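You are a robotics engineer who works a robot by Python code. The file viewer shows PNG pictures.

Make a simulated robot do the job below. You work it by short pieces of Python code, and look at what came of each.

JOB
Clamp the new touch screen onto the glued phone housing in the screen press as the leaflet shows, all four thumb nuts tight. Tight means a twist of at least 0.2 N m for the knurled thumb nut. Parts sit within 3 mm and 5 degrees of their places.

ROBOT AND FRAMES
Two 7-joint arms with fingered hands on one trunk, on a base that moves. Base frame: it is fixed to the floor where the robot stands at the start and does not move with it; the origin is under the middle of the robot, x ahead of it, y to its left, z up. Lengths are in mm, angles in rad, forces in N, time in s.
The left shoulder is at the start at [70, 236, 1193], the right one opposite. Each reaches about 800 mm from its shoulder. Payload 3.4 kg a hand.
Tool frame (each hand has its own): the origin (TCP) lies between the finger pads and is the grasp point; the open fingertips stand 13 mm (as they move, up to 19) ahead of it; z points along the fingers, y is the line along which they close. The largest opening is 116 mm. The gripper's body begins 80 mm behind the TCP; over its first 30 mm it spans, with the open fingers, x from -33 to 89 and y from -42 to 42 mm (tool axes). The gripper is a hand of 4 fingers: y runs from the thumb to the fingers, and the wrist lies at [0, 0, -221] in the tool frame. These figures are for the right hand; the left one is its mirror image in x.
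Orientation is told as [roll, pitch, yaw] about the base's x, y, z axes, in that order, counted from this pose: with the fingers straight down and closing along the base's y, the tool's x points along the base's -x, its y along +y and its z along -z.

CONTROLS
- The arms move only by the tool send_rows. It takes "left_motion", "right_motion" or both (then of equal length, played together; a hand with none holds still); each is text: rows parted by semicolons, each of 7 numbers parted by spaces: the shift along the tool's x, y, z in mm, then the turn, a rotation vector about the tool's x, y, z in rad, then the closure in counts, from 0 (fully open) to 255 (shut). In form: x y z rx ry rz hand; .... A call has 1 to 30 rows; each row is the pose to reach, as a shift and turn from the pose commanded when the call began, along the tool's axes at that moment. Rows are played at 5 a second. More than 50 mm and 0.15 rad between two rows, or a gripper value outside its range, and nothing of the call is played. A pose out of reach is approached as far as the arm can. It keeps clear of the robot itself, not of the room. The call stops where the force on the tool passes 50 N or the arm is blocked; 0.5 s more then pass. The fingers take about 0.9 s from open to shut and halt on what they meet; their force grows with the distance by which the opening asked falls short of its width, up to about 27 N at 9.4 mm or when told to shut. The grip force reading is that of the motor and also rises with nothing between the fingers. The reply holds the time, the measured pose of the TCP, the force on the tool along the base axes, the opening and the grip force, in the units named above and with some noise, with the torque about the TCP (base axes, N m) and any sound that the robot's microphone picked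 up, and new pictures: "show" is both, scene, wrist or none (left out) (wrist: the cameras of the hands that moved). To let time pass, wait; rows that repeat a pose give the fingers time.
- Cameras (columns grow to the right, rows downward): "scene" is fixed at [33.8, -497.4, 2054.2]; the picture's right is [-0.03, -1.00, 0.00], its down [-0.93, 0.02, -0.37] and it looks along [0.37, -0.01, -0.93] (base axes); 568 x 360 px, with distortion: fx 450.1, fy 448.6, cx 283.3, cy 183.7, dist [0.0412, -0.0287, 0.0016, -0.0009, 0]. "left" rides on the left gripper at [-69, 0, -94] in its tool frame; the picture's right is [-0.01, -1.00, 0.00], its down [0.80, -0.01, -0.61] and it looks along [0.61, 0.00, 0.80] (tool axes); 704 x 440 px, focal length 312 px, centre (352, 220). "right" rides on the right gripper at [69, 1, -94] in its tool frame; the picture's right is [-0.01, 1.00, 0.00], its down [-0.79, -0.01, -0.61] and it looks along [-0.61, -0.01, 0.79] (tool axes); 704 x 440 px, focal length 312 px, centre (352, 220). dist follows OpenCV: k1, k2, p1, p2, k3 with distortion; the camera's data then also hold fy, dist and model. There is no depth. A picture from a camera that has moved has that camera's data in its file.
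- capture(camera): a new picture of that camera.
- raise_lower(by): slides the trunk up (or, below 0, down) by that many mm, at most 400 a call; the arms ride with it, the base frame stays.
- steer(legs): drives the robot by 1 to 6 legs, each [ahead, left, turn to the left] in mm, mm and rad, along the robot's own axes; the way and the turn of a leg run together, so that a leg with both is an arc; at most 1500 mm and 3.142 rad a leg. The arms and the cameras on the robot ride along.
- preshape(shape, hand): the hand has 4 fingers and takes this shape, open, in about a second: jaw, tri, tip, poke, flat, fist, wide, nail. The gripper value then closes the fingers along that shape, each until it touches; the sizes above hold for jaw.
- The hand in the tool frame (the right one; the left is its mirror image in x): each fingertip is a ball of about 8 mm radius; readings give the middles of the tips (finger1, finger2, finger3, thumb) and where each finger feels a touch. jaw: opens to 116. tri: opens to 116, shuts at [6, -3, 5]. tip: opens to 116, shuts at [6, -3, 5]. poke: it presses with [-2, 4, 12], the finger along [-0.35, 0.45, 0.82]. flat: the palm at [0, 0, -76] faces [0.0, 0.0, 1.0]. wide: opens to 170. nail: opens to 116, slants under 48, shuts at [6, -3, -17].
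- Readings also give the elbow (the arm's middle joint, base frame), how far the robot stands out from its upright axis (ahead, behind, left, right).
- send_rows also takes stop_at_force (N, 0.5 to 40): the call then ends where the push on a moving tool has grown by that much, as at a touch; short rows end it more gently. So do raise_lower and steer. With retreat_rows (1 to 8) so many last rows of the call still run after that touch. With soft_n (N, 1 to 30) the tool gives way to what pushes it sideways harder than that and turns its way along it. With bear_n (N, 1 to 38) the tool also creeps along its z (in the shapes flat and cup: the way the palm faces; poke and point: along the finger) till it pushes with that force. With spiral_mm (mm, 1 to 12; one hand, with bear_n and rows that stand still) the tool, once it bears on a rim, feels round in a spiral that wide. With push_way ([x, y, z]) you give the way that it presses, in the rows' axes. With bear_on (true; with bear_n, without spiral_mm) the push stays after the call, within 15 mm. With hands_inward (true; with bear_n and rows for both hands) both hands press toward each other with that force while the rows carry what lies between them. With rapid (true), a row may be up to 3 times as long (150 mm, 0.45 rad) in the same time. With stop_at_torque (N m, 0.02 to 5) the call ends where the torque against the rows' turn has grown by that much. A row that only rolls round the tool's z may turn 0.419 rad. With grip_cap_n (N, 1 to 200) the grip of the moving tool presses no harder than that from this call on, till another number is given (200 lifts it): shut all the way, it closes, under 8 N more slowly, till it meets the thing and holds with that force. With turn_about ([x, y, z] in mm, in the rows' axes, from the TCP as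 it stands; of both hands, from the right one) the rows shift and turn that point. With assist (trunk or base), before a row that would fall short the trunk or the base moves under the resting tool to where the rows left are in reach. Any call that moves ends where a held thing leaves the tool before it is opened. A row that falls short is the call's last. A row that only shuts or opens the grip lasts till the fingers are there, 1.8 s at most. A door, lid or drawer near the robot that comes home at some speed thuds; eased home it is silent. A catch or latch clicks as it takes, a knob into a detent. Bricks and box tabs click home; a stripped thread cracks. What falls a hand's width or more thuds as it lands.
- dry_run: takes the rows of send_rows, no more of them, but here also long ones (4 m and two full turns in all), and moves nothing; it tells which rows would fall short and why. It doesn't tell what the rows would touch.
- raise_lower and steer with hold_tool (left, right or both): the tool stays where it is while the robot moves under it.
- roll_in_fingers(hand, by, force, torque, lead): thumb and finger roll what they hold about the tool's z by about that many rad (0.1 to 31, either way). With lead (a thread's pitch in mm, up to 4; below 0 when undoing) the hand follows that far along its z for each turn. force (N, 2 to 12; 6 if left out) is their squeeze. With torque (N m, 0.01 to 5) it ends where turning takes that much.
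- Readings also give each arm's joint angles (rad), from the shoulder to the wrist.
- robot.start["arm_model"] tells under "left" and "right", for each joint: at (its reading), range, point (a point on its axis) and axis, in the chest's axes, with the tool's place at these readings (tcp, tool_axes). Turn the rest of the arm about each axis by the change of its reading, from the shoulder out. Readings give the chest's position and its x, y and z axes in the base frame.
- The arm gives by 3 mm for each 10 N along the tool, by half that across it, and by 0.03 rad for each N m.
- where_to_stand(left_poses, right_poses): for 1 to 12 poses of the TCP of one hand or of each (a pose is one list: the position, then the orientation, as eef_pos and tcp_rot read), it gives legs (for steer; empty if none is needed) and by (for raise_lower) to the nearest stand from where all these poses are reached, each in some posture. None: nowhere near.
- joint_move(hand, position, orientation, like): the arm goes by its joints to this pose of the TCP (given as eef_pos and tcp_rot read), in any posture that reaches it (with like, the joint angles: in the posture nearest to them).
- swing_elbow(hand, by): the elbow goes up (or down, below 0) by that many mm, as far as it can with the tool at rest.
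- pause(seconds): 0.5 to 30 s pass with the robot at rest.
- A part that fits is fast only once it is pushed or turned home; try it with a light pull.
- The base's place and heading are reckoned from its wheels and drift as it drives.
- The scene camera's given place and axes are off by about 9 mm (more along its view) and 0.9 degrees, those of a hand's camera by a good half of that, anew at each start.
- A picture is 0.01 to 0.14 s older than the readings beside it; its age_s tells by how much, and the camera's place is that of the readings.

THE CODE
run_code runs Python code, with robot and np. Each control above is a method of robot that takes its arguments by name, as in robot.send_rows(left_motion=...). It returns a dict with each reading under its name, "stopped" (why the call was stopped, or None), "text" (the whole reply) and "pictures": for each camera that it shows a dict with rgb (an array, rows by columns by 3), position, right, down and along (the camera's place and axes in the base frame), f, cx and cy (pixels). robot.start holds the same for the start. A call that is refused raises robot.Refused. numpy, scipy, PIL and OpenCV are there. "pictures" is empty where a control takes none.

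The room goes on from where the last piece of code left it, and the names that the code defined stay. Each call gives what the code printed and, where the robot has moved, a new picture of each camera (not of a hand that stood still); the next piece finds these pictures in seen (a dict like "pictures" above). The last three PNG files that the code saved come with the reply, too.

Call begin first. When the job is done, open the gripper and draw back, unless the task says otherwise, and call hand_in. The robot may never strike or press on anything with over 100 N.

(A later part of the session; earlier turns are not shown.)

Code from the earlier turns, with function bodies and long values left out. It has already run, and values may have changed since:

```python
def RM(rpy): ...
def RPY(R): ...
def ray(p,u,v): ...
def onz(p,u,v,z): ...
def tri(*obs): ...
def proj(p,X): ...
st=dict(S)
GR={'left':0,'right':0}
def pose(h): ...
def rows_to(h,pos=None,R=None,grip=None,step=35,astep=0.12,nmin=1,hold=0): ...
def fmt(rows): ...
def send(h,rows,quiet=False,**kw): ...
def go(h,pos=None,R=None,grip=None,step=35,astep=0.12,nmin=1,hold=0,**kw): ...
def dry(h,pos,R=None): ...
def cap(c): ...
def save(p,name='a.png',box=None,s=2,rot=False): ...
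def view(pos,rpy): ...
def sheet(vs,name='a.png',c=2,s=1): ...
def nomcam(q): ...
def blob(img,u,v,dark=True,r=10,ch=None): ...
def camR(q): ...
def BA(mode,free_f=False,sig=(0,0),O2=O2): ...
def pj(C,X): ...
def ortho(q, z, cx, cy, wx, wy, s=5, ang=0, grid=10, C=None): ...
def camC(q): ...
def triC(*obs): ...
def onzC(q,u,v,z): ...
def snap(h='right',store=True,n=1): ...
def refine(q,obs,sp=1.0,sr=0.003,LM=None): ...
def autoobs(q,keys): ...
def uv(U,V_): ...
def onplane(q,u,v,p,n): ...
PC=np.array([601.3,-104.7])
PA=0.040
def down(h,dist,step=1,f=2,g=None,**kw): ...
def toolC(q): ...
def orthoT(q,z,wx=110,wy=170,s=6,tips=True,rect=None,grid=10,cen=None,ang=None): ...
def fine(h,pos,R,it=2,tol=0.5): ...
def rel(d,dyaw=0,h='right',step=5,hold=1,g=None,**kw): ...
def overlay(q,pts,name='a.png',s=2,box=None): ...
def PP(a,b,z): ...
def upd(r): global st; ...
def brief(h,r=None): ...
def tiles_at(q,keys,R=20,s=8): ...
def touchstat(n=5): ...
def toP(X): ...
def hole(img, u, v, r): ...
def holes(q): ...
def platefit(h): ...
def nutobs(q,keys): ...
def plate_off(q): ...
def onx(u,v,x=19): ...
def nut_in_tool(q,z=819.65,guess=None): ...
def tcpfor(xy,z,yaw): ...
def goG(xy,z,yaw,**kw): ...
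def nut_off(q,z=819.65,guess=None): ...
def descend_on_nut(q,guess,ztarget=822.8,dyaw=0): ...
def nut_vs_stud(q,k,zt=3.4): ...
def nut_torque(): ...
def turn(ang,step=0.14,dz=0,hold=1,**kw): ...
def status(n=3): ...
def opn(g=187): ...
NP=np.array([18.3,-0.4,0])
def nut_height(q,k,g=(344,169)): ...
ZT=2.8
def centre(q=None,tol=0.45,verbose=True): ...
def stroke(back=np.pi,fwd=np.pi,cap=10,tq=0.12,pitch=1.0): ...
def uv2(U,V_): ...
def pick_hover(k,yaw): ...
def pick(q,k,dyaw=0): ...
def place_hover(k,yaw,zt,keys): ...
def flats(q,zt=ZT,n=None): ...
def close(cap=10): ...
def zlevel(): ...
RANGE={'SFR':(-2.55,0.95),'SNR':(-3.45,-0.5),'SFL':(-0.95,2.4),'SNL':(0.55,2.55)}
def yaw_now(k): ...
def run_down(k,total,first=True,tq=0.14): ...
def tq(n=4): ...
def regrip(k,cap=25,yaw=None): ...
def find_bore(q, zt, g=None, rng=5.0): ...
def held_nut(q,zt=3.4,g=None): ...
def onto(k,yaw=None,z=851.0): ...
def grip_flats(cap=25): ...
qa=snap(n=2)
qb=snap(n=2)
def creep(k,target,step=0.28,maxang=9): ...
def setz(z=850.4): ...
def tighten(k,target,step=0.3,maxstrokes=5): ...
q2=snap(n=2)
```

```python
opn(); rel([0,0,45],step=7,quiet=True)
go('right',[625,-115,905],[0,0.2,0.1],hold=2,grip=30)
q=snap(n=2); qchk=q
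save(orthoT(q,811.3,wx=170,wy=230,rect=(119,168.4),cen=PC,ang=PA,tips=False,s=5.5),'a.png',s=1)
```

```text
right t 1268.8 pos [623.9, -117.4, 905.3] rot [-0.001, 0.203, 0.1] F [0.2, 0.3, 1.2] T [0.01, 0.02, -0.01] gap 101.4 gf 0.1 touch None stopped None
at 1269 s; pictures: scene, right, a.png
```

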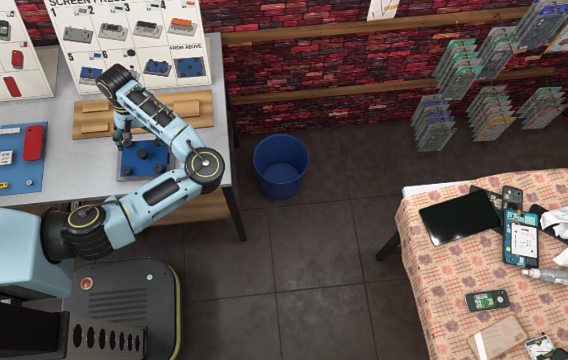

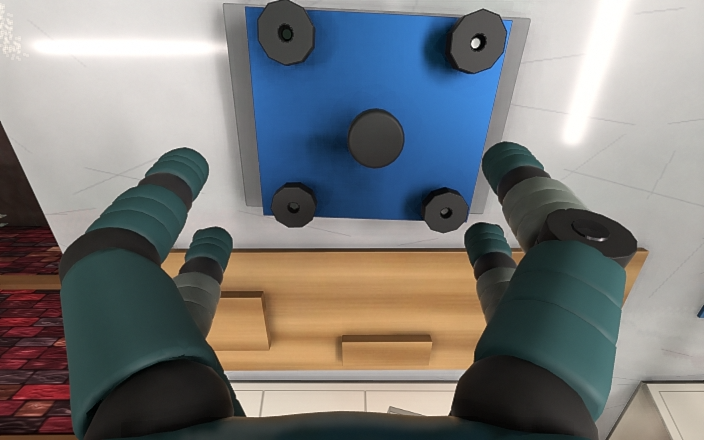

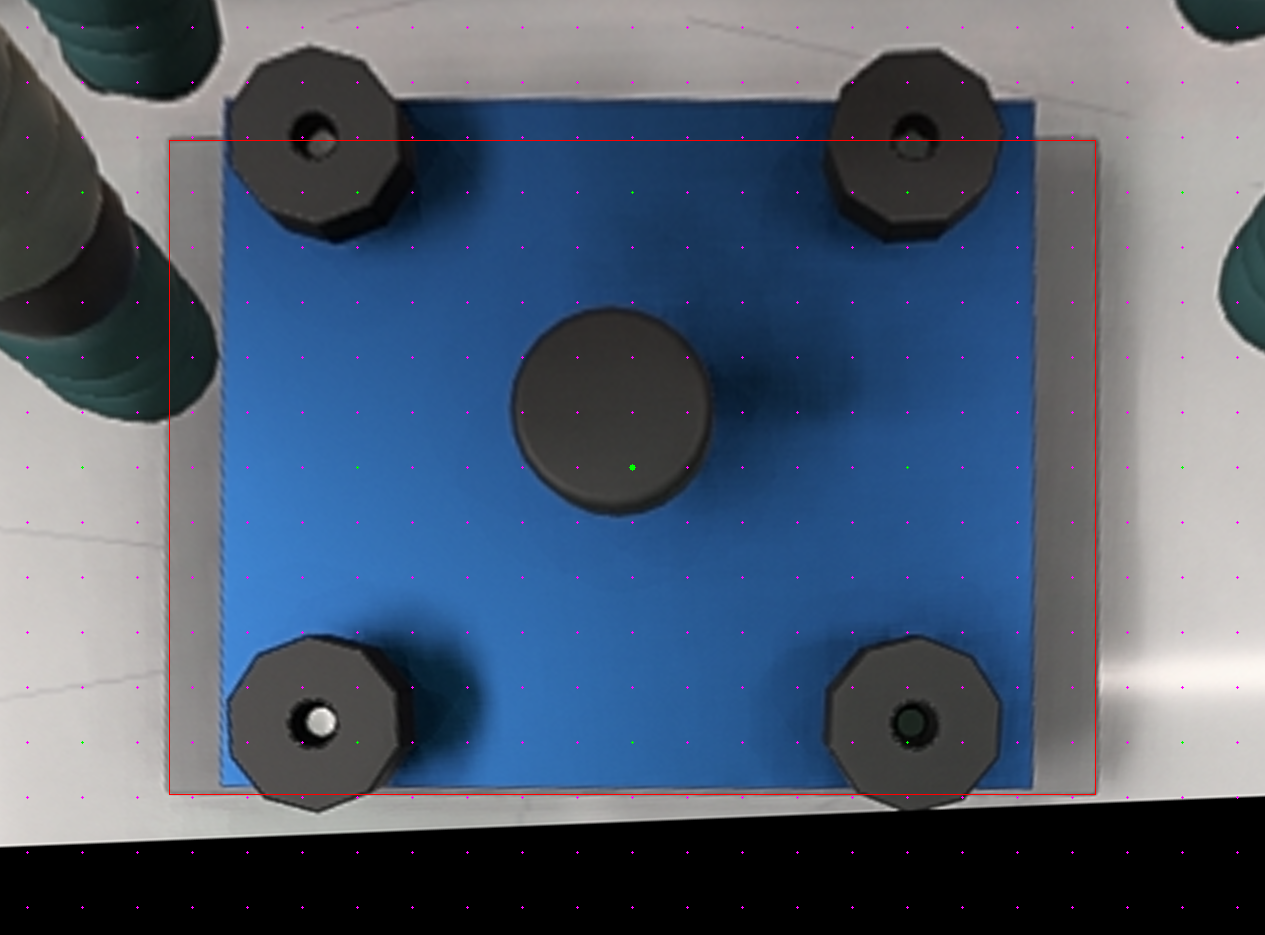

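```python
send('right',[[0]*6+[187]]*2,quiet=True)
q=onto('SNR',yaw=-0.9,z=850.6); t=tighten('SNR',0.28,step=0.25,maxstrokes=3)
qa=snap(n=2)
q=onto('SFL',yaw=2.0,z=850.6); t=tighten('SFL',0.28,step=0.25,maxstrokes=3)
qb=snap(n=2); sheet([k['rgb'][90:250,250:450] for k in (qa,qb)],c=2,s=3.5)
```

```text
hover off [ 0.    -0.15  20.314] 0.644473
right t 1277.7 pos [571.8, -164.0, 850.2] rot [0.002, -0.006, -0.898] F [0.6, 0.6, -0.1] T [-0.01, 0.02, -0.02] gap 31.1 gf 0.2 touch None stopped None
  nut off [ 0.35 -0.05] flats [18.46 -0.27 12.9 ]
z cam 850.3061634378821 z read 850.3
  nut off [-0.15 -0.9 ] -> [-0.75  0.15] flats [27.68  0.03 12.8 ]
right t 1283.5 pos [564.4, -167.7, 850.4] rot [-0.002, -0.004, -1.26] F [-0.1, 0.1, -0.6] T [0.0, -0.07, -0.07] gap 22.7 gf 25.1 touch [[19.3, 13.0, 3.1], None, None, [17.4, -12.9, 4.0]] stopped None
  yaw -1.50 torque 0.014 F [ 0.5  1.7 -0.1] gf 25.6 flats -0.07 nut [17.8 -0. ] z 850.6  
  yaw -1.76 torque 0.055 F [-0.3  1.3  0. ] gf 25.1 flats -0.07 nut [17.75 -0.1 ] z 850.7  
  yaw -2.00 torque 0.103 F [ 1.4  2.7 -0.1] gf 24.4 flats -0.13 nut [18.2  -0.05] z 850.4  
  yaw -2.25 torque 0.118 F [1.1 2.4 0.1] gf 25.1 flats -0.15 nut [18.25 -0.2 ] z 850.3  
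  yaw -2.50 torque 0.143 F [2.8 0.9 0.2] gf 24.9 flats -0.31 nut [18.75  0.15] z 850.6  
  yaw -2.75 torque 0.161 F [ 1.9  1.4 -0. ] gf 25.3 flats -0.31 nut [18.85 -0.05] z 852.3  
  yaw -3.00 torque 0.196 F [1.  1.3 0.7] gf 25.4 flats -0.31 nut [18.5 -0.2] z 850.0  
  yaw -3.25 torque 0.212 F [ 0.6  2.  -0.3] gf 24.5 flats -0.31 nut [18.6 -0.2] z 851.4  
  nut off [-0.15  0.7 ] -> [-0.25 -0.1 ] flats [12.99 -0.06 12.7 ]
  nut off [ 0.55 -0.45] -> [-0.95  0.6 ] flats [23.47  0.03 12.8 ]
right t 1325.5 pos [567.2, -164.5, 850.2] rot [-0.003, 0.002, -1.052] F [0.0, 1.4, -0.3] T [-0.02, -0.04, 0.11] gap 23.0 gf 25.7 touch [[18.2, 12.9, 3.8], None, None, [19.1, -13.3, 3.0]] stopped None
  yaw -1.30 torque 0.150 F [-1.9  8.3  0. ] gf 25.0 flats -0.31 nut [14.05  0.05] z 851.6  
  off centre: regrip
  nut off [-1.5  0.5] -> [ 0.6 -0.3] flats [12.74 -0.04 12.6 ]
  nut off [-0.1  -0.45] -> [-0.1 -0.5] flats [21.72  0.02 12.8 ]
right t 1340.9 pos [567.9, -166.7, 850.2] rot [0.0, 0.002, -1.066] F [0.1, -0.6, -0.1] T [-0.01, -0.01, 0.15] gap 22.5 gf 24.3 touch [[17.9, 12.9, 2.8], None, None, [19.5, -12.9, 2.7]] stopped None
  yaw -1.31 torque 0.254 F [1.4 1.  0.9] gf 24.9 flats -0.04 nut [18.15 -0.05] z 849.7  
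  yaw -1.57 torque 0.077 F [ 0.6  8.8 -0.1] gf 24.8 flats -0.31 nut [15.2 -0.6] z 851.1  
  off centre: regrip
  nut off [ 0.15 -0.5 ] -> [ 0.15 -0.55] flats [12.32  0.23 12.6 ]
hover off [ 1.15   2.2   20.815] 1.221827
right t 1368.4 pos [635.4, -42.1, 851.8] rot [0.005, -0.002, 1.998] F [0.0, 0.0, 0.6] T [0.04, 0.04, -0.03] gap 31.3 gf 0.0 touch None stopped None
  nut off [-0.95 -0.7 ] -> [ 0.45 -0.2 ] flats [35.57  0.02 12.7 ]
z cam 852.1056973915373 z read 851.3
right t 1372.4 pos [635.6, -40.4, 851.1] rot [0.005, -0.003, 1.998] F [0.2, 0.2, -0.7] T [0.0, 0.04, -0.01] gap 22.2 gf 25.2 touch [[19.3, 12.0, 3.1], None, None, [17.1, -12.7, 3.4]] stopped None
  yaw 1.75 torque 0.044 F [ 1.9 -2.   0.1] gf 24.8 flats 0.02 nut [18.55 -0.4 ] z 850.4  
  yaw 1.50 torque 0.076 F [ 0.4 -0.1  0.1] gf 24.1 flats -0.03 nut [18.65 -0.7 ] z 850.4  
  yaw 1.26 torque 0.138 F [-2.1 -1.   0.6] gf 24.8 flats -0.04 nut [18.9  -0.55] z 850.4  
  yaw 1.01 torque 0.114 F [0.4 0.4 0. ] gf 24.8 flats -0.09 nut [18.55 -0.75] z 852.1  
  yaw 0.75 torque 0.191 F [0.3 0.7 0.1] gf 24.8 flats -0.12 nut [18.35 -0.75] z 850.8  
  yaw 0.51 torque 0.199 F [0.1 0.3 0.1] gf 25.3 flats -0.15 nut [18.4  -0.95] z 850.2  
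  yaw 0.26 torque 0.254 F [1.3 0.2 0.1] gf 24.6 flats -0.16 nut [18.75 -1.  ] z 850.9  
  yaw 0.01 torque 0.283 F [ 1.1 -0.6  0.1] gf 25.1 flats -0.31 nut [18.55 -1.  ] z 852.2
at 1403 s; pictures: scene, right, a.png
```

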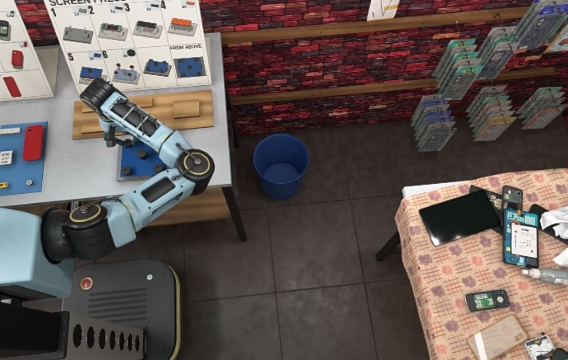

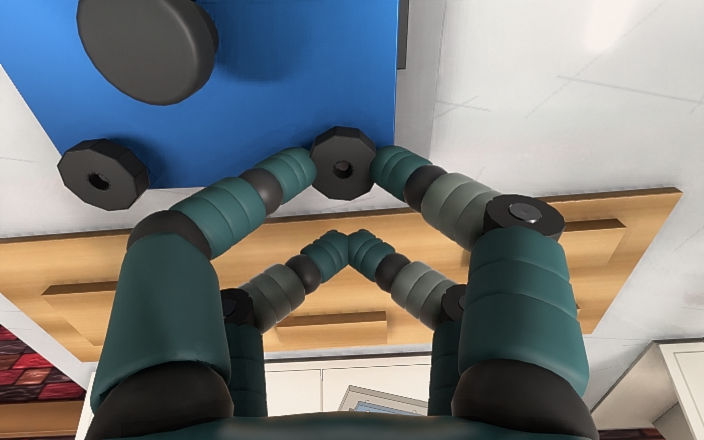

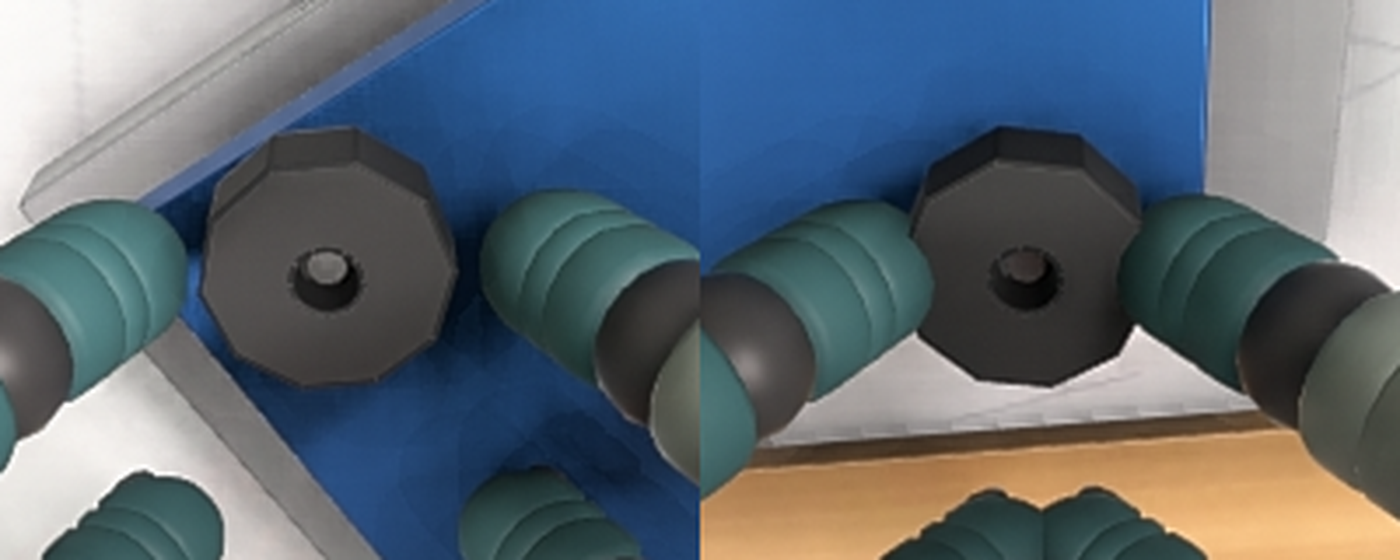

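```python
import inspect
q=onto('SNL',z=850.6); save(q['rgb'],'a.png') if False else None
brief('right')
t=tighten('SNL',0.28,step=0.2,maxstrokes=3); print(t)
```

```text
hover off [ 0.35   0.9   20.832] 1.2066941
right t 1416.2 pos [539.9, -51.2, 850.5] rot [0.001, 0.0, 2.552] F [-0.7, 0.3, -0.3] T [-0.03, 0.02, 0.02] gap 30.4 gf 0.1 touch None stopped None
  nut off [-0.05 -0.25] flats [39.64 -0.06 12.7 ]
z cam 850.3147652920836 z read 850.5
right t 1416.7 pos [540.0, -51.2, 850.5] rot [0.001, 0.0, 2.552] F [-0.2, -0.3, -0.2] T [0.03, 0.02, 0.0] gap 30.4 gf 0.0 touch None stopped None
  nut off [-0.15  0.15] flats [45.87  0.   12.7 ]
right t 1421.1 pos [548.1, -44.1, 851.0] rot [0.005, -0.006, 1.984] F [0.3, 0.2, 0.0] T [-0.01, 0.06, -0.04] gap 20.7 gf 24.6 touch [[19.5, 11.9, 4.0], None, None, [19.4, -12.8, 2.7]] stopped None
  yaw 1.79 torque 0.218 F [-0.5  0.2  1.2] gf 25.0 flats -0.12 nut [17.4  -0.05] z 850.7  
  yaw 1.59 torque 0.225 F [ 0.  -0.6  0.6] gf 24.6 flats -0.12 nut [17.6 -0.3] z 850.2  
  yaw 1.39 torque 0.280 F [-2.   1.6  0.2] gf 25.5 flats -0.18 nut [17.6 -0.1] z 850.5  
0.2803156247151042
at 1433 s; pictures: scene, right
```

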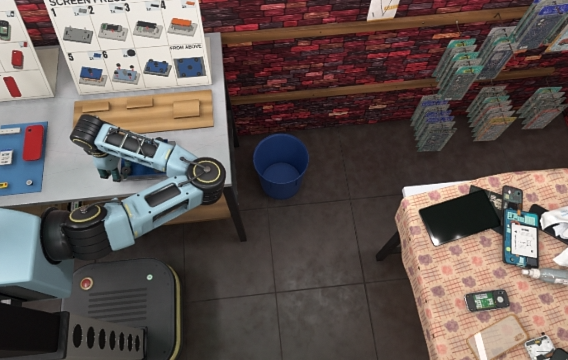

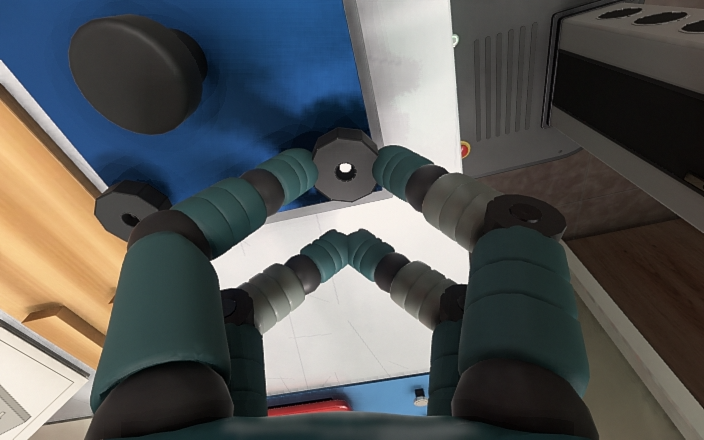

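```python
q=onto('SFR',z=850.6)
t=tighten('SFR',0.28,step=0.2,maxstrokes=3); print(t)
```

```text
hover off [ 0.9    2.35  21.054] 0.6727906
right t 1442.2 pos [659.1, -132.0, 848.8] rot [-0.008, 0.001, 0.949] F [0.6, 0.7, 0.2] T [-0.02, 0.04, -0.01] gap 30.9 gf 0.2 touch None stopped None
  nut off [-0.15  1.15] -> [ 0.25 -0.1 ] flats [29.71 -0.07 12.8 ]
z cam 851.8402577931804 z read 850.3
  nut off [-0.35 -0.95] -> [-1.15 -0.05] flats [37.76 -0.01 12.7 ]
right t 1449.4 pos [663.0, -140.3, 850.6] rot [-0.009, -0.002, 0.399] F [-0.4, 0.4, -0.8] T [0.01, -0.01, 0.04] gap 23.5 gf 24.7 touch [[17.7, 12.6, 3.1], None, None, [19.2, -13.1, 2.8]] stopped None
  yaw 0.20 torque 0.239 F [-2.6 -0.5  0.1] gf 25.5 flats -0.09 nut [16.9  -0.35] z 849.7  
  yaw 0.01 torque 0.323 F [-3.5 -0.   0.1] gf 25.2 flats -0.13 nut [17.3 -0.4] z 850.5  
0.3232095029831466
at 1458 s; pictures: scene, right
```

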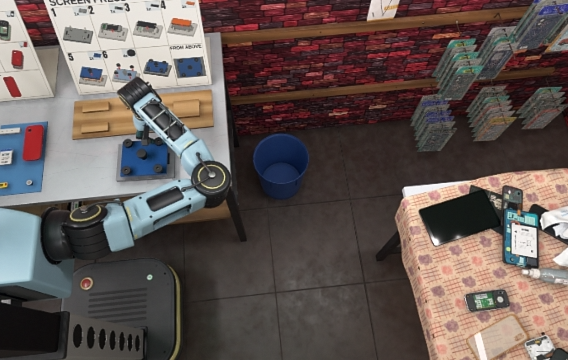

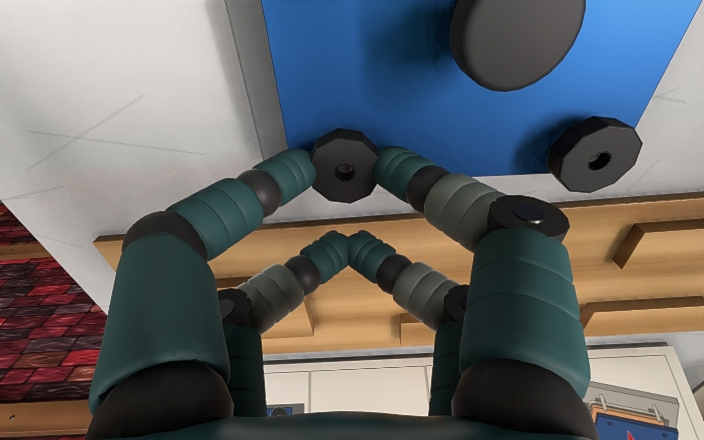

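```python
q=onto('SNR',yaw=-1.7,z=850.6)
grip_flats()
t=creep('SNR',0.28,step=0.2); print(t)
```

```text
hover off [ 1.3    0.65  20.066] 0.8226318
right t 1468.6 pos [556.8, -168.8, 849.9] rot [-0.004, -0.004, -1.703] F [0.3, -0.2, -0.2] T [0.02, -0.01, 0.0] gap 31.3 gf 0.0 touch None stopped None
  nut off [-0.05 -0.2 ] flats [46.47  0.29 12.7 ]
z cam 850.328894439941 z read 850.0
  nut off [0.15 0.7 ] -> [-0.5 -0.2] flats [41.62  0.   12.8 ]
right t 1474.5 pos [552.1, -167.4, 849.9] rot [-0.005, -0.006, -1.999] F [-0.5, -0.1, -0.5] T [-0.02, -0.04, 0.04] gap 20.8 gf 25.1 touch [[18.0, 11.9, 4.6], None, None, [17.9, -13.7, 3.2]] stopped None
  yaw -2.18 torque 0.339 F [-0.1 -0.8  1. ] gf 24.5 flats -0.16 nut [17.2  -0.25] z 849.0 stopped in row 4 (right hand): the torque grew by the amount asked; the commanded pose is now the measured one 
0.33880610232316866
at 1480 s; pictures: scene, right
```

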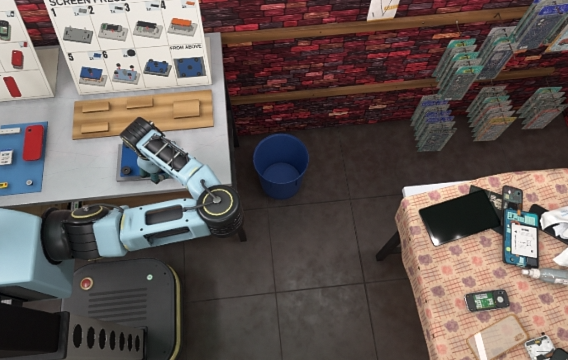

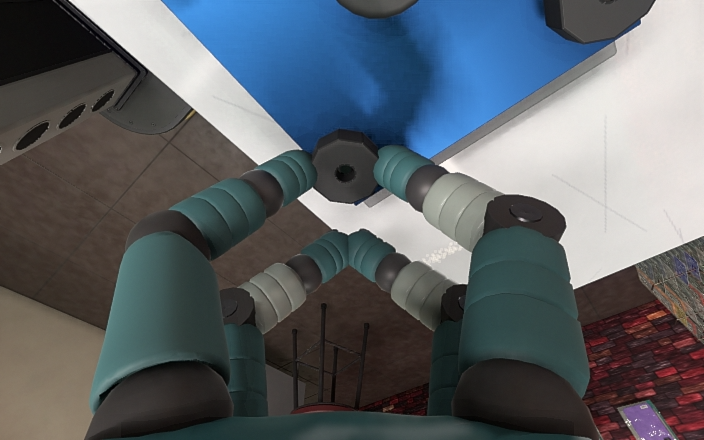

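```python
q=onto('SFL',yaw=1.6,z=850.8)
grip_flats()
t=creep('SFL',0.28,step=0.2); print(t)
```

```text
hover off [ 0.45   0.45  20.466] 1.1345481
right t 1495.4 pos [641.7, -37.8, 851.0] rot [0.001, 0.001, 1.6] F [0.7, -0.2, -0.3] T [0.0, 0.0, 0.02] gap 30.7 gf 0.1 touch None stopped None
  nut off [-0.5 -0.5] -> [-0.45 -0.45] flats [40.01  0.15 12.7 ]
z cam 849.4397855031058 z read 851.0
  nut off [ 0.15 -0.15] flats [41.49  0.   12.7 ]
right t 1500.7 pos [645.3, -39.5, 851.1] rot [0.002, 0.003, 1.469] F [-0.7, -0.5, -0.5] T [0.05, 0.03, 0.08] gap 22.5 gf 24.9 touch [[18.3, 12.4, 3.8], None, None, [18.9, -13.1, 2.3]] stopped None
  yaw 1.27 torque 0.252 F [ 0.5 -1.5  0.2] gf 25.0 flats -0.03 nut [18.   -0.45] z 851.3  
  yaw 1.07 torque 0.258 F [ 0.8 -0.7  0.1] gf 25.3 flats 0.00 nut [18.25 -0.75] z 851.5  
  yaw 0.87 torque 0.278 F [ 0.9 -0.1  0. ] gf 25.0 flats -0.04 nut [18.15 -0.75] z 851.0  
  yaw 0.66 torque 0.075 F [-5.7 -3.4  0. ] gf 25.1 flats -0.15 nut [15.75 -0.6 ] z 850.4  
  off centre: regrip
None
at 1516 s; pictures: scene, right
```

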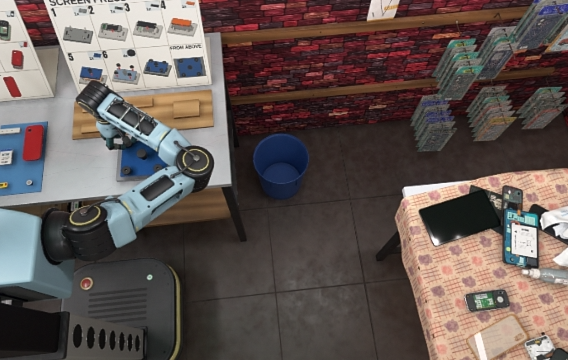

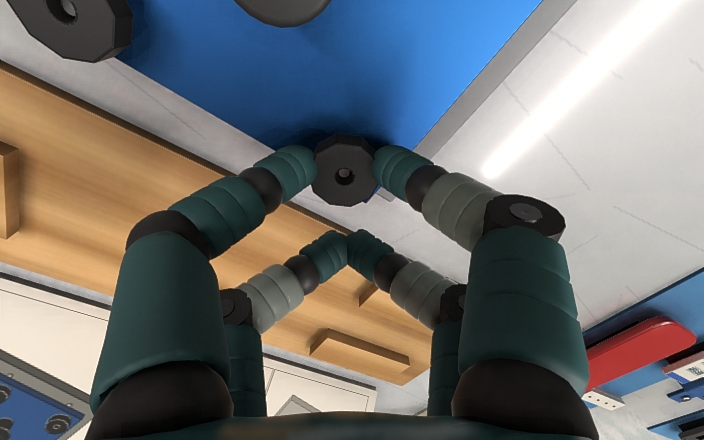

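```python
opn(); r=turn(yaw_now('SFL')-1.8,stop_at_force=6,quiet=True); print(r['stopped']); setz(850.8); centre()
grip_flats()
print('zero',tq(4))
t=creep('SFL',0.26,step=0.17); print(t)
```

```text
None
  nut off [-0.35  0.05] flats [37.46 -0.31 12.6 ]
  nut off [ 0.05 -0.35] flats [42.33  0.05 12.7 ]
right t 1526.9 pos [645.1, -38.2, 850.0] rot [0.003, -0.003, 1.49] F [0.3, 0.8, 0.7] T [0.03, 0.06, 0.08] gap 22.0 gf 24.8 touch [[19.0, 13.5, 3.5], None, None, [20.0, -13.4, 3.5]] stopped None
zero (np.float64(0.045440847018714356), array([ 0.932,  2.3  , -0.06 ]))
  yaw 1.31 torque -0.016 F [ 0.6  2.8 -0.2] gf 25.2 flats -0.13 nut [18.2  -0.45] z 849.0  
  yaw 1.15 torque 0.129 F [ 0.1 -0.6  1. ] gf 24.6 flats -0.31 nut [16.95 -0.5 ] z 849.3  
  yaw 0.99 torque 0.236 F [-2.1 -0.9  0.7] gf 24.5 flats 0.20 nut [18.05 -0.3 ] z 850.1  
  yaw 0.82 torque 0.438 F [-2.3  0.7  0.1] gf 24.9 flats 0.03 nut [18.6 -0.6] z 850.5  
0.437626312378643
at 1545 s; pictures: scene, right
```

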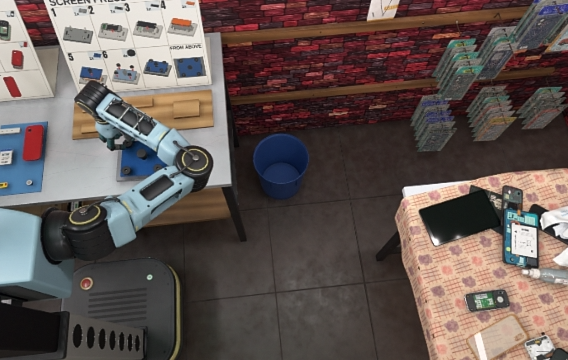

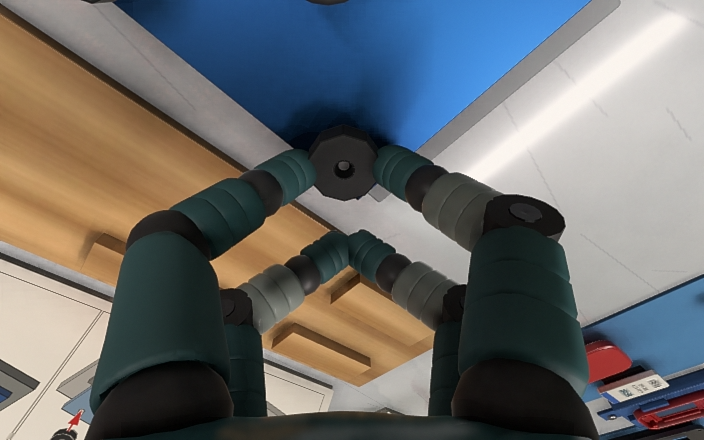

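```python
def probe(k,target=0.27,step=0.09,nmax=9):
    grip_flats()
    q=robot.capture(camera='right')['pictures']['right']; f0=flats(q)[1]; y0=yaw_now(k); t0,F0=tq(3)
    print('  start yaw %.2f flats %.2f torque %.3f'%(y0,f0,t0),F0.round(1),'z',zlevel())
    fprev=f0; fsum=0
    for i in range(nmax):
        if yaw_now(k)-step<RANGE[k][0]-0.05: return None
        r=turn(step,step=0.05,stop_at_torque=0.25,quiet=True)
        t,F=tq(5)
        q=robot.capture(camera='right')['pictures']['right']; f=flats(q)[1]; n=held_nut(q,ZT)
        df=(f-fprev+np.pi/10)%(np.pi/5)-np.pi/10; fsum+=df; fprev=f
        ex=[l for l in r['text'].split('\n') if not l.startswith(('time_s','left_','right_','trunk travel','robot x','stands out','chest','stopped in','right joints','left joints'))]
        print('  hand %.2f nut turned %.2f torque %.3f'%(y0-yaw_now(k),y0-yaw_now(k)+fsum,t),'F',F.round(1),'nut',n[:2],'z',zlevel(),r['stopped'] or '',ex or '')
        if t>=target or r['stopped']: return t
        if np.hypot(*F[:2])>5 or abs(n[0]-NP[0])>2.3: print('  off centre'); return None
q=onto('SNL',yaw=2.3,z=851)
print(probe('SNL'))
```

```text
hover off [ 0.7   0.4  20.04] 1.2434003
right t 1555.5 pos [542.8, -45.6, 851.4] rot [0.0, 0.001, 2.303] F [0.4, 0.0, 0.4] T [-0.01, -0.03, 0.02] gap 31.3 gf 0.0 touch None stopped None
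  nut off [ 1.4  -0.55] -> [-0.9   0.25] flats [44.42  0.11 12.7 ]
z cam 850.0602546445526 z read 850.0
  nut off [-0.4 -0.1] flats [46.09 -0.01 12.7 ]
right t 1560.8 pos [545.1, -46.4, 851.3] rot [0.003, -0.001, 2.195] F [1.3, 1.4, -0.4] T [-0.02, 0.02, 0.1] gap 22.4 gf 25.0 touch [[17.7, 12.0, 3.0], None, None, [18.6, -13.7, 2.9]] stopped None
  start yaw 2.20 flats -0.01 torque 0.041 [ 1.1  0.6 -0.1] z 851.3
  hand 0.08 nut turned 0.01 torque 0.204 F [ 1.9 -0.3  0. ] nut [17.4 -0.3] z 849.6  
  hand 0.17 nut turned 0.05 torque 0.283 F [-0.8  0.1  0.8] nut [17.25 -0.3 ] z 850.6  
0.28336705364119374
at 1570 s; pictures: scene, right
```

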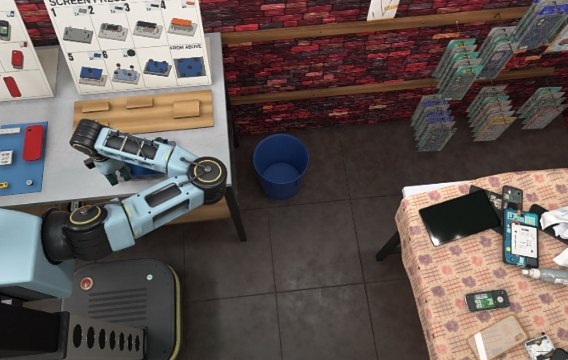

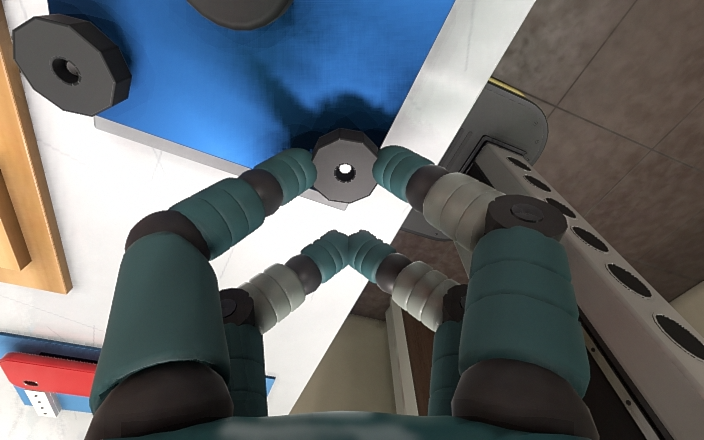

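```python
for i in range(2):
    r=turn(0.1,step=0.05,stop_at_torque=0.2,quiet=True); t,F=tq(6)
    q=robot.capture(camera='right')['pictures']['right']
    print('yaw %.2f flats %.2f torque %.3f'%(yaw_now('SNL'),flats(q)[1],t),F.round(1),held_nut(q,ZT)[:2],r['stopped'])
    if t>0.3: break
opn(); print('open zero',tq(6))
q=onto('SFR',yaw=0.3,z=851)
print(probe('SFR'))
```

```text
yaw 1.93 flats -0.12 torque 0.311 [-0.7  0.6  0.1] [17.35 -0.3 ] None
open zero (np.float64(0.0123852006531184), array([-0.122, -0.047,  0.167]))
hover off [ 0.5   -0.6   21.177] 0.6541941
right t 1588.4 pos [664.9, -141.6, 851.2] rot [-0.002, 0.007, 0.297] F [-0.2, -0.2, -0.1] T [0.04, 0.01, 0.02] gap 30.9 gf 0.0 touch None stopped None
  nut off [0.3 0.6] -> [0.4 0.6] flats [37.01  0.14 12.7 ]
z cam 850.8227762031697 z read 851.3
  nut off [-0.7  0.2] -> [0.5  0.45] flats [34.66  0.   12.6 ]
right t 1594.8 pos [666.5, -143.8, 849.4] rot [-0.001, 0.007, 0.17] F [-1.1, -0.3, 0.4] T [0.04, -0.04, 0.01] gap 23.1 gf 24.7 touch [[18.0, 13.2, 3.2], None, None, [19.0, -13.5, 3.0]] stopped None
  start yaw 0.17 flats 0.00 torque 0.023 [-0.4  0.3 -0. ] z 849.4
  hand 0.09 nut turned 0.01 torque 0.195 F [-0.3 -0.4  0.2] nut [18.45 -0.1 ] z 850.1  
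  hand 0.18 nut turned 0.07 torque 0.269 F [ 0.  -0.2 -0.2] nut [18.45 -0.25] z 850.8  
  hand 0.27 nut turned 0.13 torque 0.314 F [-0.  -1.7  0.1] nut [18.4 -0.8] z 850.1  
0.31405517277919076
at 1607 s; pictures: scene, right
```

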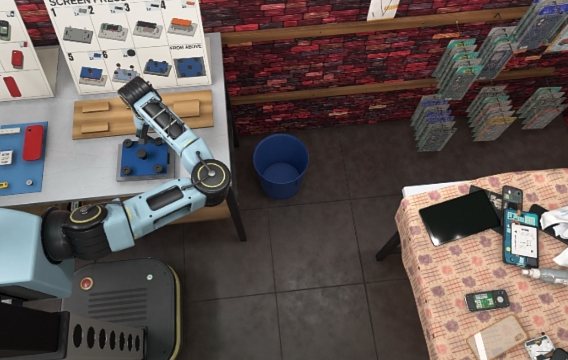

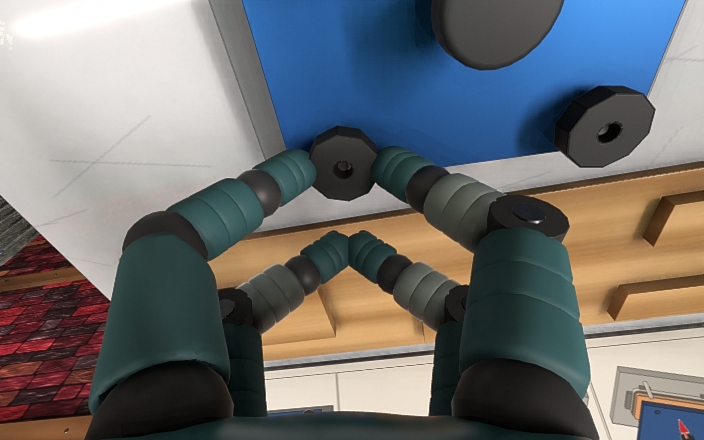

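```python
q=onto('SNR',yaw=-1.9,z=851.3)
print(probe('SNR',target=0.26))
q=onto('SFL',yaw=1.7,z=851.3)
print(probe('SFL',target=0.26))
```

```text
hover off [-0.2   -0.05  20.179] 0.8300965
right t 1618.0 pos [552.7, -168.6, 851.8] rot [0.001, 0.002, -1.898] F [0.7, 0.7, 0.4] T [0.03, 0.02, 0.0] gap 31.8 gf 0.1 touch None stopped None
  nut off [1.1 0.5] -> [-0.35 -0.05] flats [44.03  0.14 12.7 ]
z cam 851.9769494870579 z read 850.0
  nut off [-0.25  0.4 ] -> [-0.3  0.4] flats [40.49  0.   12.7 ]
right t 1624.6 pos [551.8, -165.6, 850.8] rot [0.0, -0.001, -2.03] F [0.4, 0.3, -1.0] T [-0.03, -0.02, 0.06] gap 21.9 gf 25.5 touch [[17.6, 12.6, 3.8], None, None, [19.0, -13.3, 3.8]] stopped None
  start yaw -2.03 flats 0.00 torque 0.043 [ 0.4  0.1 -0. ] z 850.8
  hand 0.09 nut turned 0.06 torque 0.154 F [-0.6  1.1 -0.1] nut [18.   -0.85] z 850.5  
  hand 0.17 nut turned 0.05 torque 0.253 F [-0.1  0.2  1.3] nut [17.4 -0.8] z 851.5  
  hand 0.27 nut turned 0.10 torque 0.426 F [ 1.  -1.8  1.7] nut [17.5  -0.65] z 850.5  
0.4255018102823465
hover off [-1.25  -0.15  20.652] 1.0146397
right t 1653.6 pos [640.3, -38.8, 850.8] rot [-0.006, 0.0, 1.701] F [-0.4, -0.4, 0.1] T [-0.01, 0.01, 0.0] gap 31.0 gf 0.0 touch None stopped None
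  nut off [ 0.05 -0.2 ] flats [37.83  0.27 12.7 ]
z cam 849.9349091605782 z read 851.3
  nut off [ 0.3 -0.2] flats [39.37 -0.03 12.8 ]
right t 1658.1 pos [645.6, -37.1, 848.8] rot [-0.002, 0.001, 1.447] F [1.0, 4.3, -0.5] T [0.07, 0.04, 0.01] gap 23.4 gf 24.9 touch [[19.3, 13.4, 3.8], None, None, [19.9, -14.3, 3.0]] stopped None
  start yaw 1.45 flats -0.04 torque 0.000 [ 1.3  4.2 -0.1] z 848.8
  hand 0.09 nut turned 0.03 torque 0.119 F [2.2 5.5 0. ] nut [20.25 -0.45] z 850.2  
  off centre
None
at 1663 s; pictures: scene, right
```

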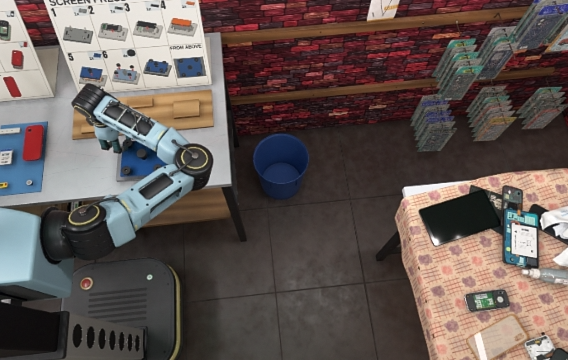

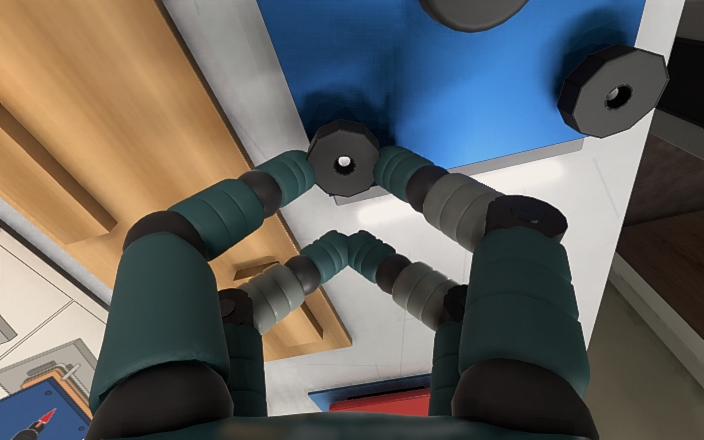

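```python
opn(); r=turn(yaw_now('SFL')-2.15,stop_at_force=6,quiet=True); print(r['stopped']); setz(851); centre()
print(probe('SFL',target=0.26,step=0.08))
```

```text
None
  nut off [1.1 0.1] -> [ 0.15 -0.4 ] flats [40.7   0.08 12.7 ]
  nut off [-0.55 -0.2 ] -> [0.8  0.35] flats [37.89  0.   12.6 ]
right t 1674.4 pos [635.5, -40.6, 852.5] rot [-0.002, 0.001, 2.065] F [0.0, -0.5, -0.8] T [0.03, 0.05, -0.08] gap 22.7 gf 25.2 touch [[20.4, 13.4, 4.0], None, None, [18.6, -12.6, 3.8]] stopped None
  start yaw 2.06 flats 0.00 torque -0.087 [-0.3  0.6 -0.2] z 852.5
  hand 0.07 nut turned -0.02 torque 0.033 F [-0.5  1.5  0.1] nut [18.5 -0.1] z 851.0  
  hand 0.15 nut turned 0.00 torque 0.111 F [ 0.5 -0.4  0.8] nut [18.25 -0.2 ] z 849.3  
  hand 0.23 nut turned -0.09 torque 0.208 F [ 0.3 -0.6  1. ] nut [17.7 -0.2] z 849.2  
  hand 0.31 nut turned -0.01 torque 0.253 F [-0.2 -0.4  0.8] nut [17.5 -0.1] z 850.6  
  hand 0.39 nut turned 0.07 torque 0.343 F [ 0.2 -0.4  1.3] nut [17.85 -0.2 ] z 850.8  
0.34265317296154996
at 1694 s; pictures: scene, right
```

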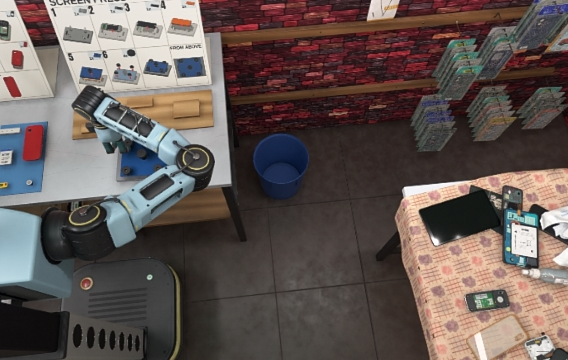

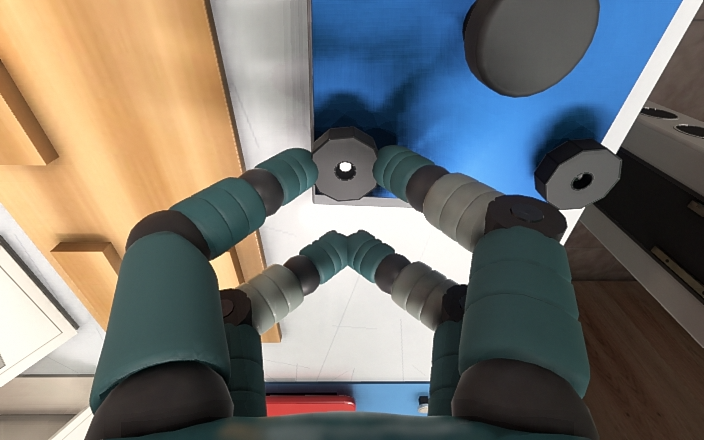

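```python
opn(); rel([0,0,55],step=7,quiet=True)
print(st['right_joint angles'], st['right_tcp_rot'])
go('right',[620,-90,925],[0,0,0.8],hold=1,grip=187)
go('right',[625,-115,915],[0,0.2,0.1],hold=2,grip=30)
q=snap()
im=orthoT(q,811.3,wx=170,wy=230,rect=(119,168.4),cen=PC,ang=PA,tips=False,s=5.5)
print(type(im)); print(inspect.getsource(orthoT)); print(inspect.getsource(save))
```

```text
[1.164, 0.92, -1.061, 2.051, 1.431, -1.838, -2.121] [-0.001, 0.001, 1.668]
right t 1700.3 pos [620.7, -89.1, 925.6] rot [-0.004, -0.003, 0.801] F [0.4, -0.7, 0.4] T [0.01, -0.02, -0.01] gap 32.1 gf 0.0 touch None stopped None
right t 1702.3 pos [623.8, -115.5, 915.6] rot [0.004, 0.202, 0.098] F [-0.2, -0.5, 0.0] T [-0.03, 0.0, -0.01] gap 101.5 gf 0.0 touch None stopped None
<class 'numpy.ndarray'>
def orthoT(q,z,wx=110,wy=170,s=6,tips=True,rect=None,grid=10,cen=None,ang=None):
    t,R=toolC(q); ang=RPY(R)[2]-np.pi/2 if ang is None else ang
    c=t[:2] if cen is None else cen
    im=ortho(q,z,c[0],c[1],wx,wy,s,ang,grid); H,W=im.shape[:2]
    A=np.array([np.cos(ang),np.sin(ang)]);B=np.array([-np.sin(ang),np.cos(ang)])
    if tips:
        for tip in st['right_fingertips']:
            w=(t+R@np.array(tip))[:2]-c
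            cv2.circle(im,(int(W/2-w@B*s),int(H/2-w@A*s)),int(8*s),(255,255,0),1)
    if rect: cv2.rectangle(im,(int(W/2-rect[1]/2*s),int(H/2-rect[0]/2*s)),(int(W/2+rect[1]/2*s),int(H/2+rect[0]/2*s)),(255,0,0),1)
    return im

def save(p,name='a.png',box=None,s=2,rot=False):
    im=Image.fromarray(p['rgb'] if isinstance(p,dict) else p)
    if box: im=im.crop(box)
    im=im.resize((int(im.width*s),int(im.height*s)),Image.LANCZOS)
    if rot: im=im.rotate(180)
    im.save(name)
at 1703 s; pictures: scene, right
```

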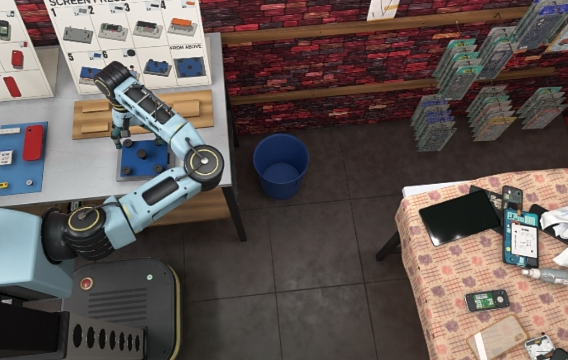

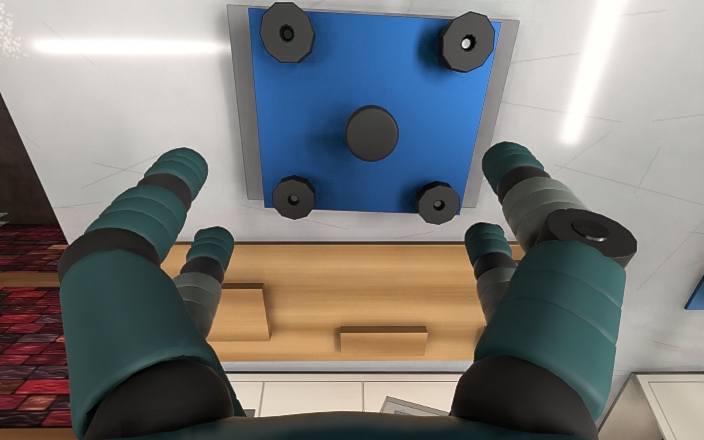

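```python
save(im,'top.png',s=1)
go('right',[520,-110,930],[0,0,0.04],hold=1,grip=0)
try:
    print(dry('right',[485,-108,858],[0,-0.55,0.04]))
except Exception as e: print(e)
```

```text
right t 1704.0 pos [526.8, -110.3, 927.5] rot [-0.006, 0.013, 0.046] F [0.5, -0.5, 0.6] T [-0.01, 0.01, -0.03] gap 115.6 gf 0.1 touch None stopped None
    ['right hand out of reach, approached as far as the arm can: row 3 (row 3: joint 4 at its end (1 is at the shoulder); short by 6.0 mm and 0.017 rad)']
right hand would fall short: row 1, 2, 3, 4, 5 (row 1: joint 4 at its end (1 is at the shoulder); short by 16.0 mm and 0.105 rad; the last pose is in reach with the trunk moved by 200.0 mm; with assist the robot looks for a place from which the rows are in reach)
right fingertips at the last pose, as now bent (base frame): [[469.0, -43.0, 846.0], [501.0, -42.0, 866.0], [506.0, -175.0, 866.0], [473.0, -175.0, 847.0]]
None
at 1704 s; pictures: scene, right, top.png
```

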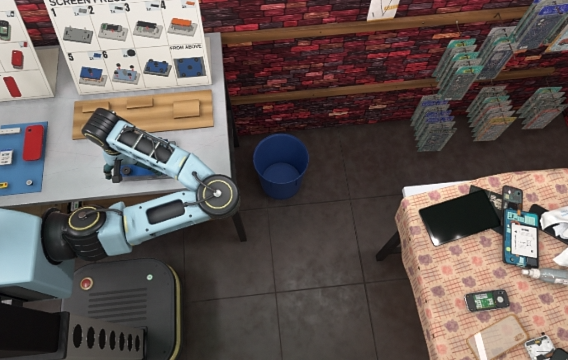

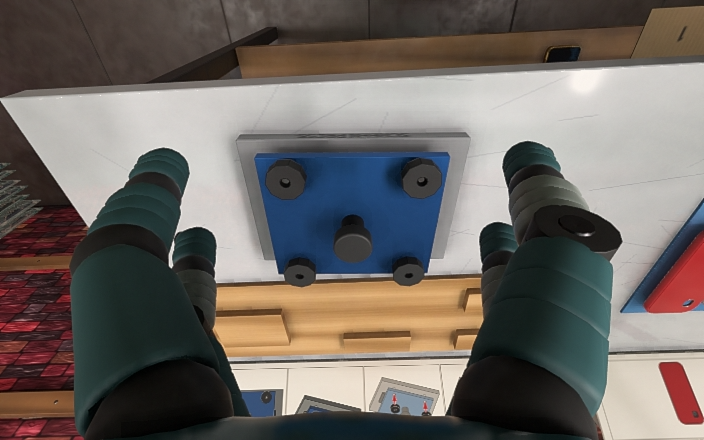

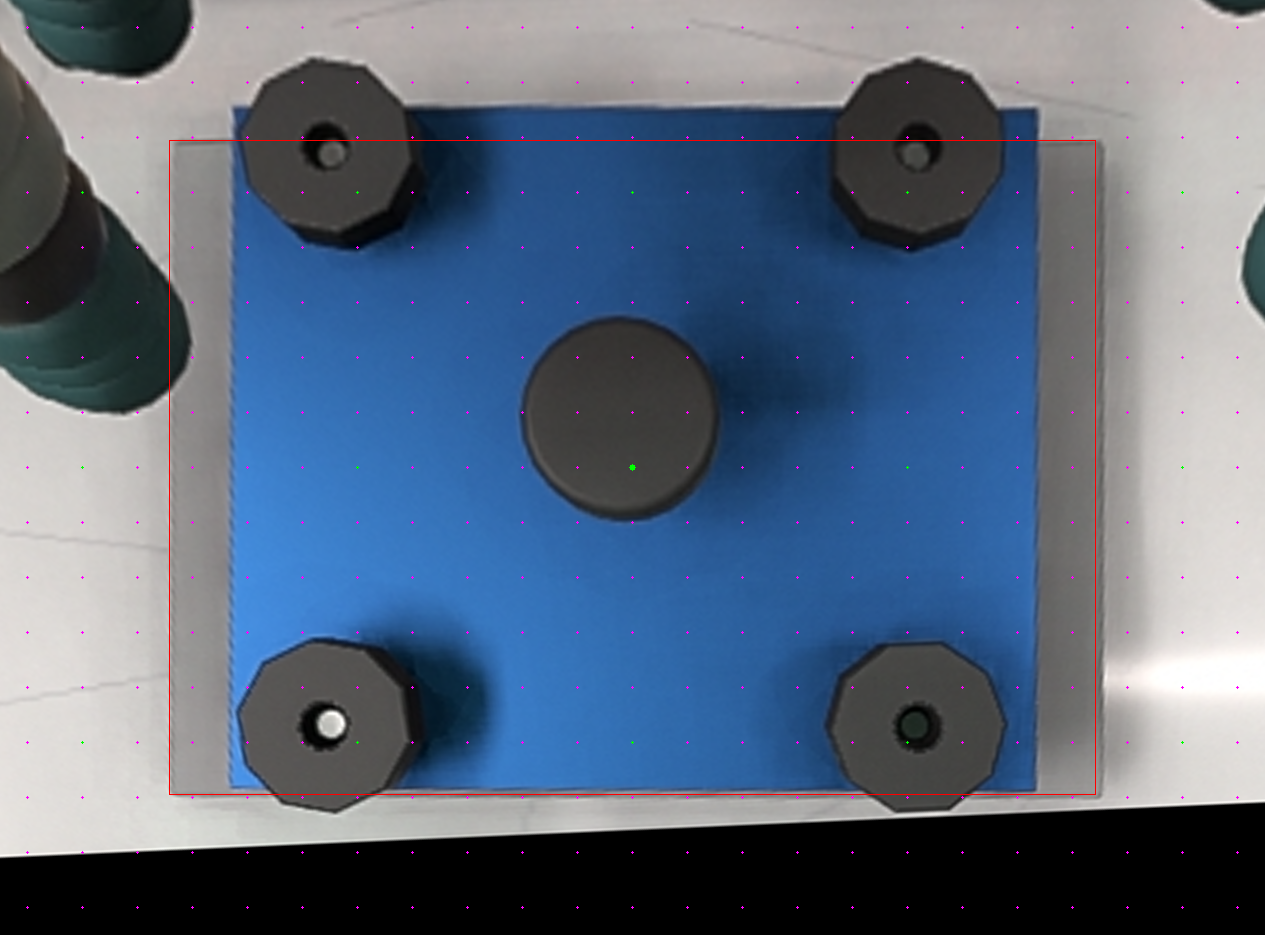

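```python
go('right',[600,-240,940],[0,0,0.8],hold=1,grip=0)
dry('right',[606,-235,900],[0,-0.45,1.55])
dry('right',[606,-235,862],[0,-0.45,1.55])
print(st['right_elbow'] if 'right_elbow' in st else [k for k in st.keys()])
```

```text
right t 1706.0 pos [599.8, -240.8, 941.0] rot [0.001, -0.003, 0.798] F [0.7, 0.0, -0.2] T [-0.02, 0.0, -0.01] gap 115.6 gf 0.1 touch None stopped None
every row is in reach
right fingertips at the last pose, as now bent (base frame): [[539.0, -248.0, 888.0], [540.0, -214.0, 905.0], [673.0, -217.0, 905.0], [671.0, -252.0, 889.0]]
every row is in reach
right fingertips at the last pose, as now bent (base frame): [[539.0, -249.0, 850.0], [540.0, -214.0, 867.0], [673.0, -217.0, 867.0], [671.0, -252.0, 851.0]]
[325.8, -371.0, 1122.3]
at 1706 s; pictures: scene, right
```

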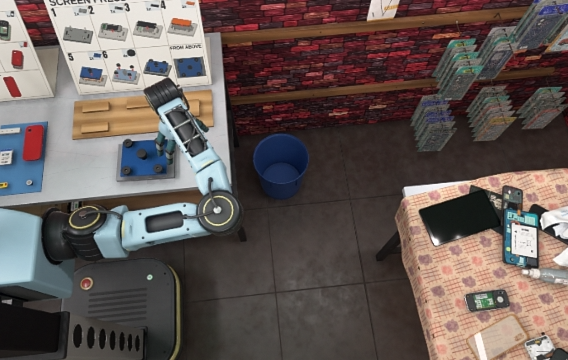

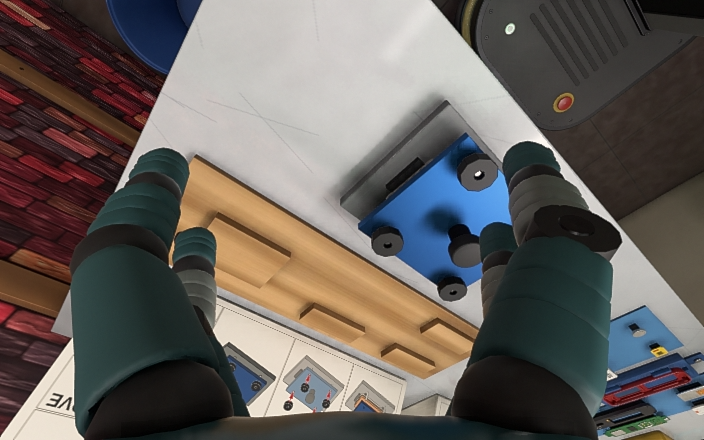

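```python
go('right',[606,-240,905],[0,-0.5,1.58],hold=1,grip=0)
go('right',[606,-238,852],[0,-0.55,1.58],hold=2,grip=0,step=10,stop_at_force=5)
q=snap(n=3); save(q,'side.png',box=(200,150,504,370),s=4,rot=True)
```

```text
right t 1708.5 pos [606.3, -241.1, 904.8] rot [0.001, -0.503, 1.575] F [-0.2, 0.0, -0.7] T [-0.02, -0.03, -0.01] gap 115.6 gf 0.1 touch None stopped None
right t 1711.2 pos [605.1, -235.3, 853.7] rot [-0.002, -0.542, 1.584] F [0.2, 1.2, -0.4] T [0.01, -0.02, -0.01] gap 115.6 gf 0.0 touch None stopped None
at 1712 s; pictures: scene, right, side.png
```

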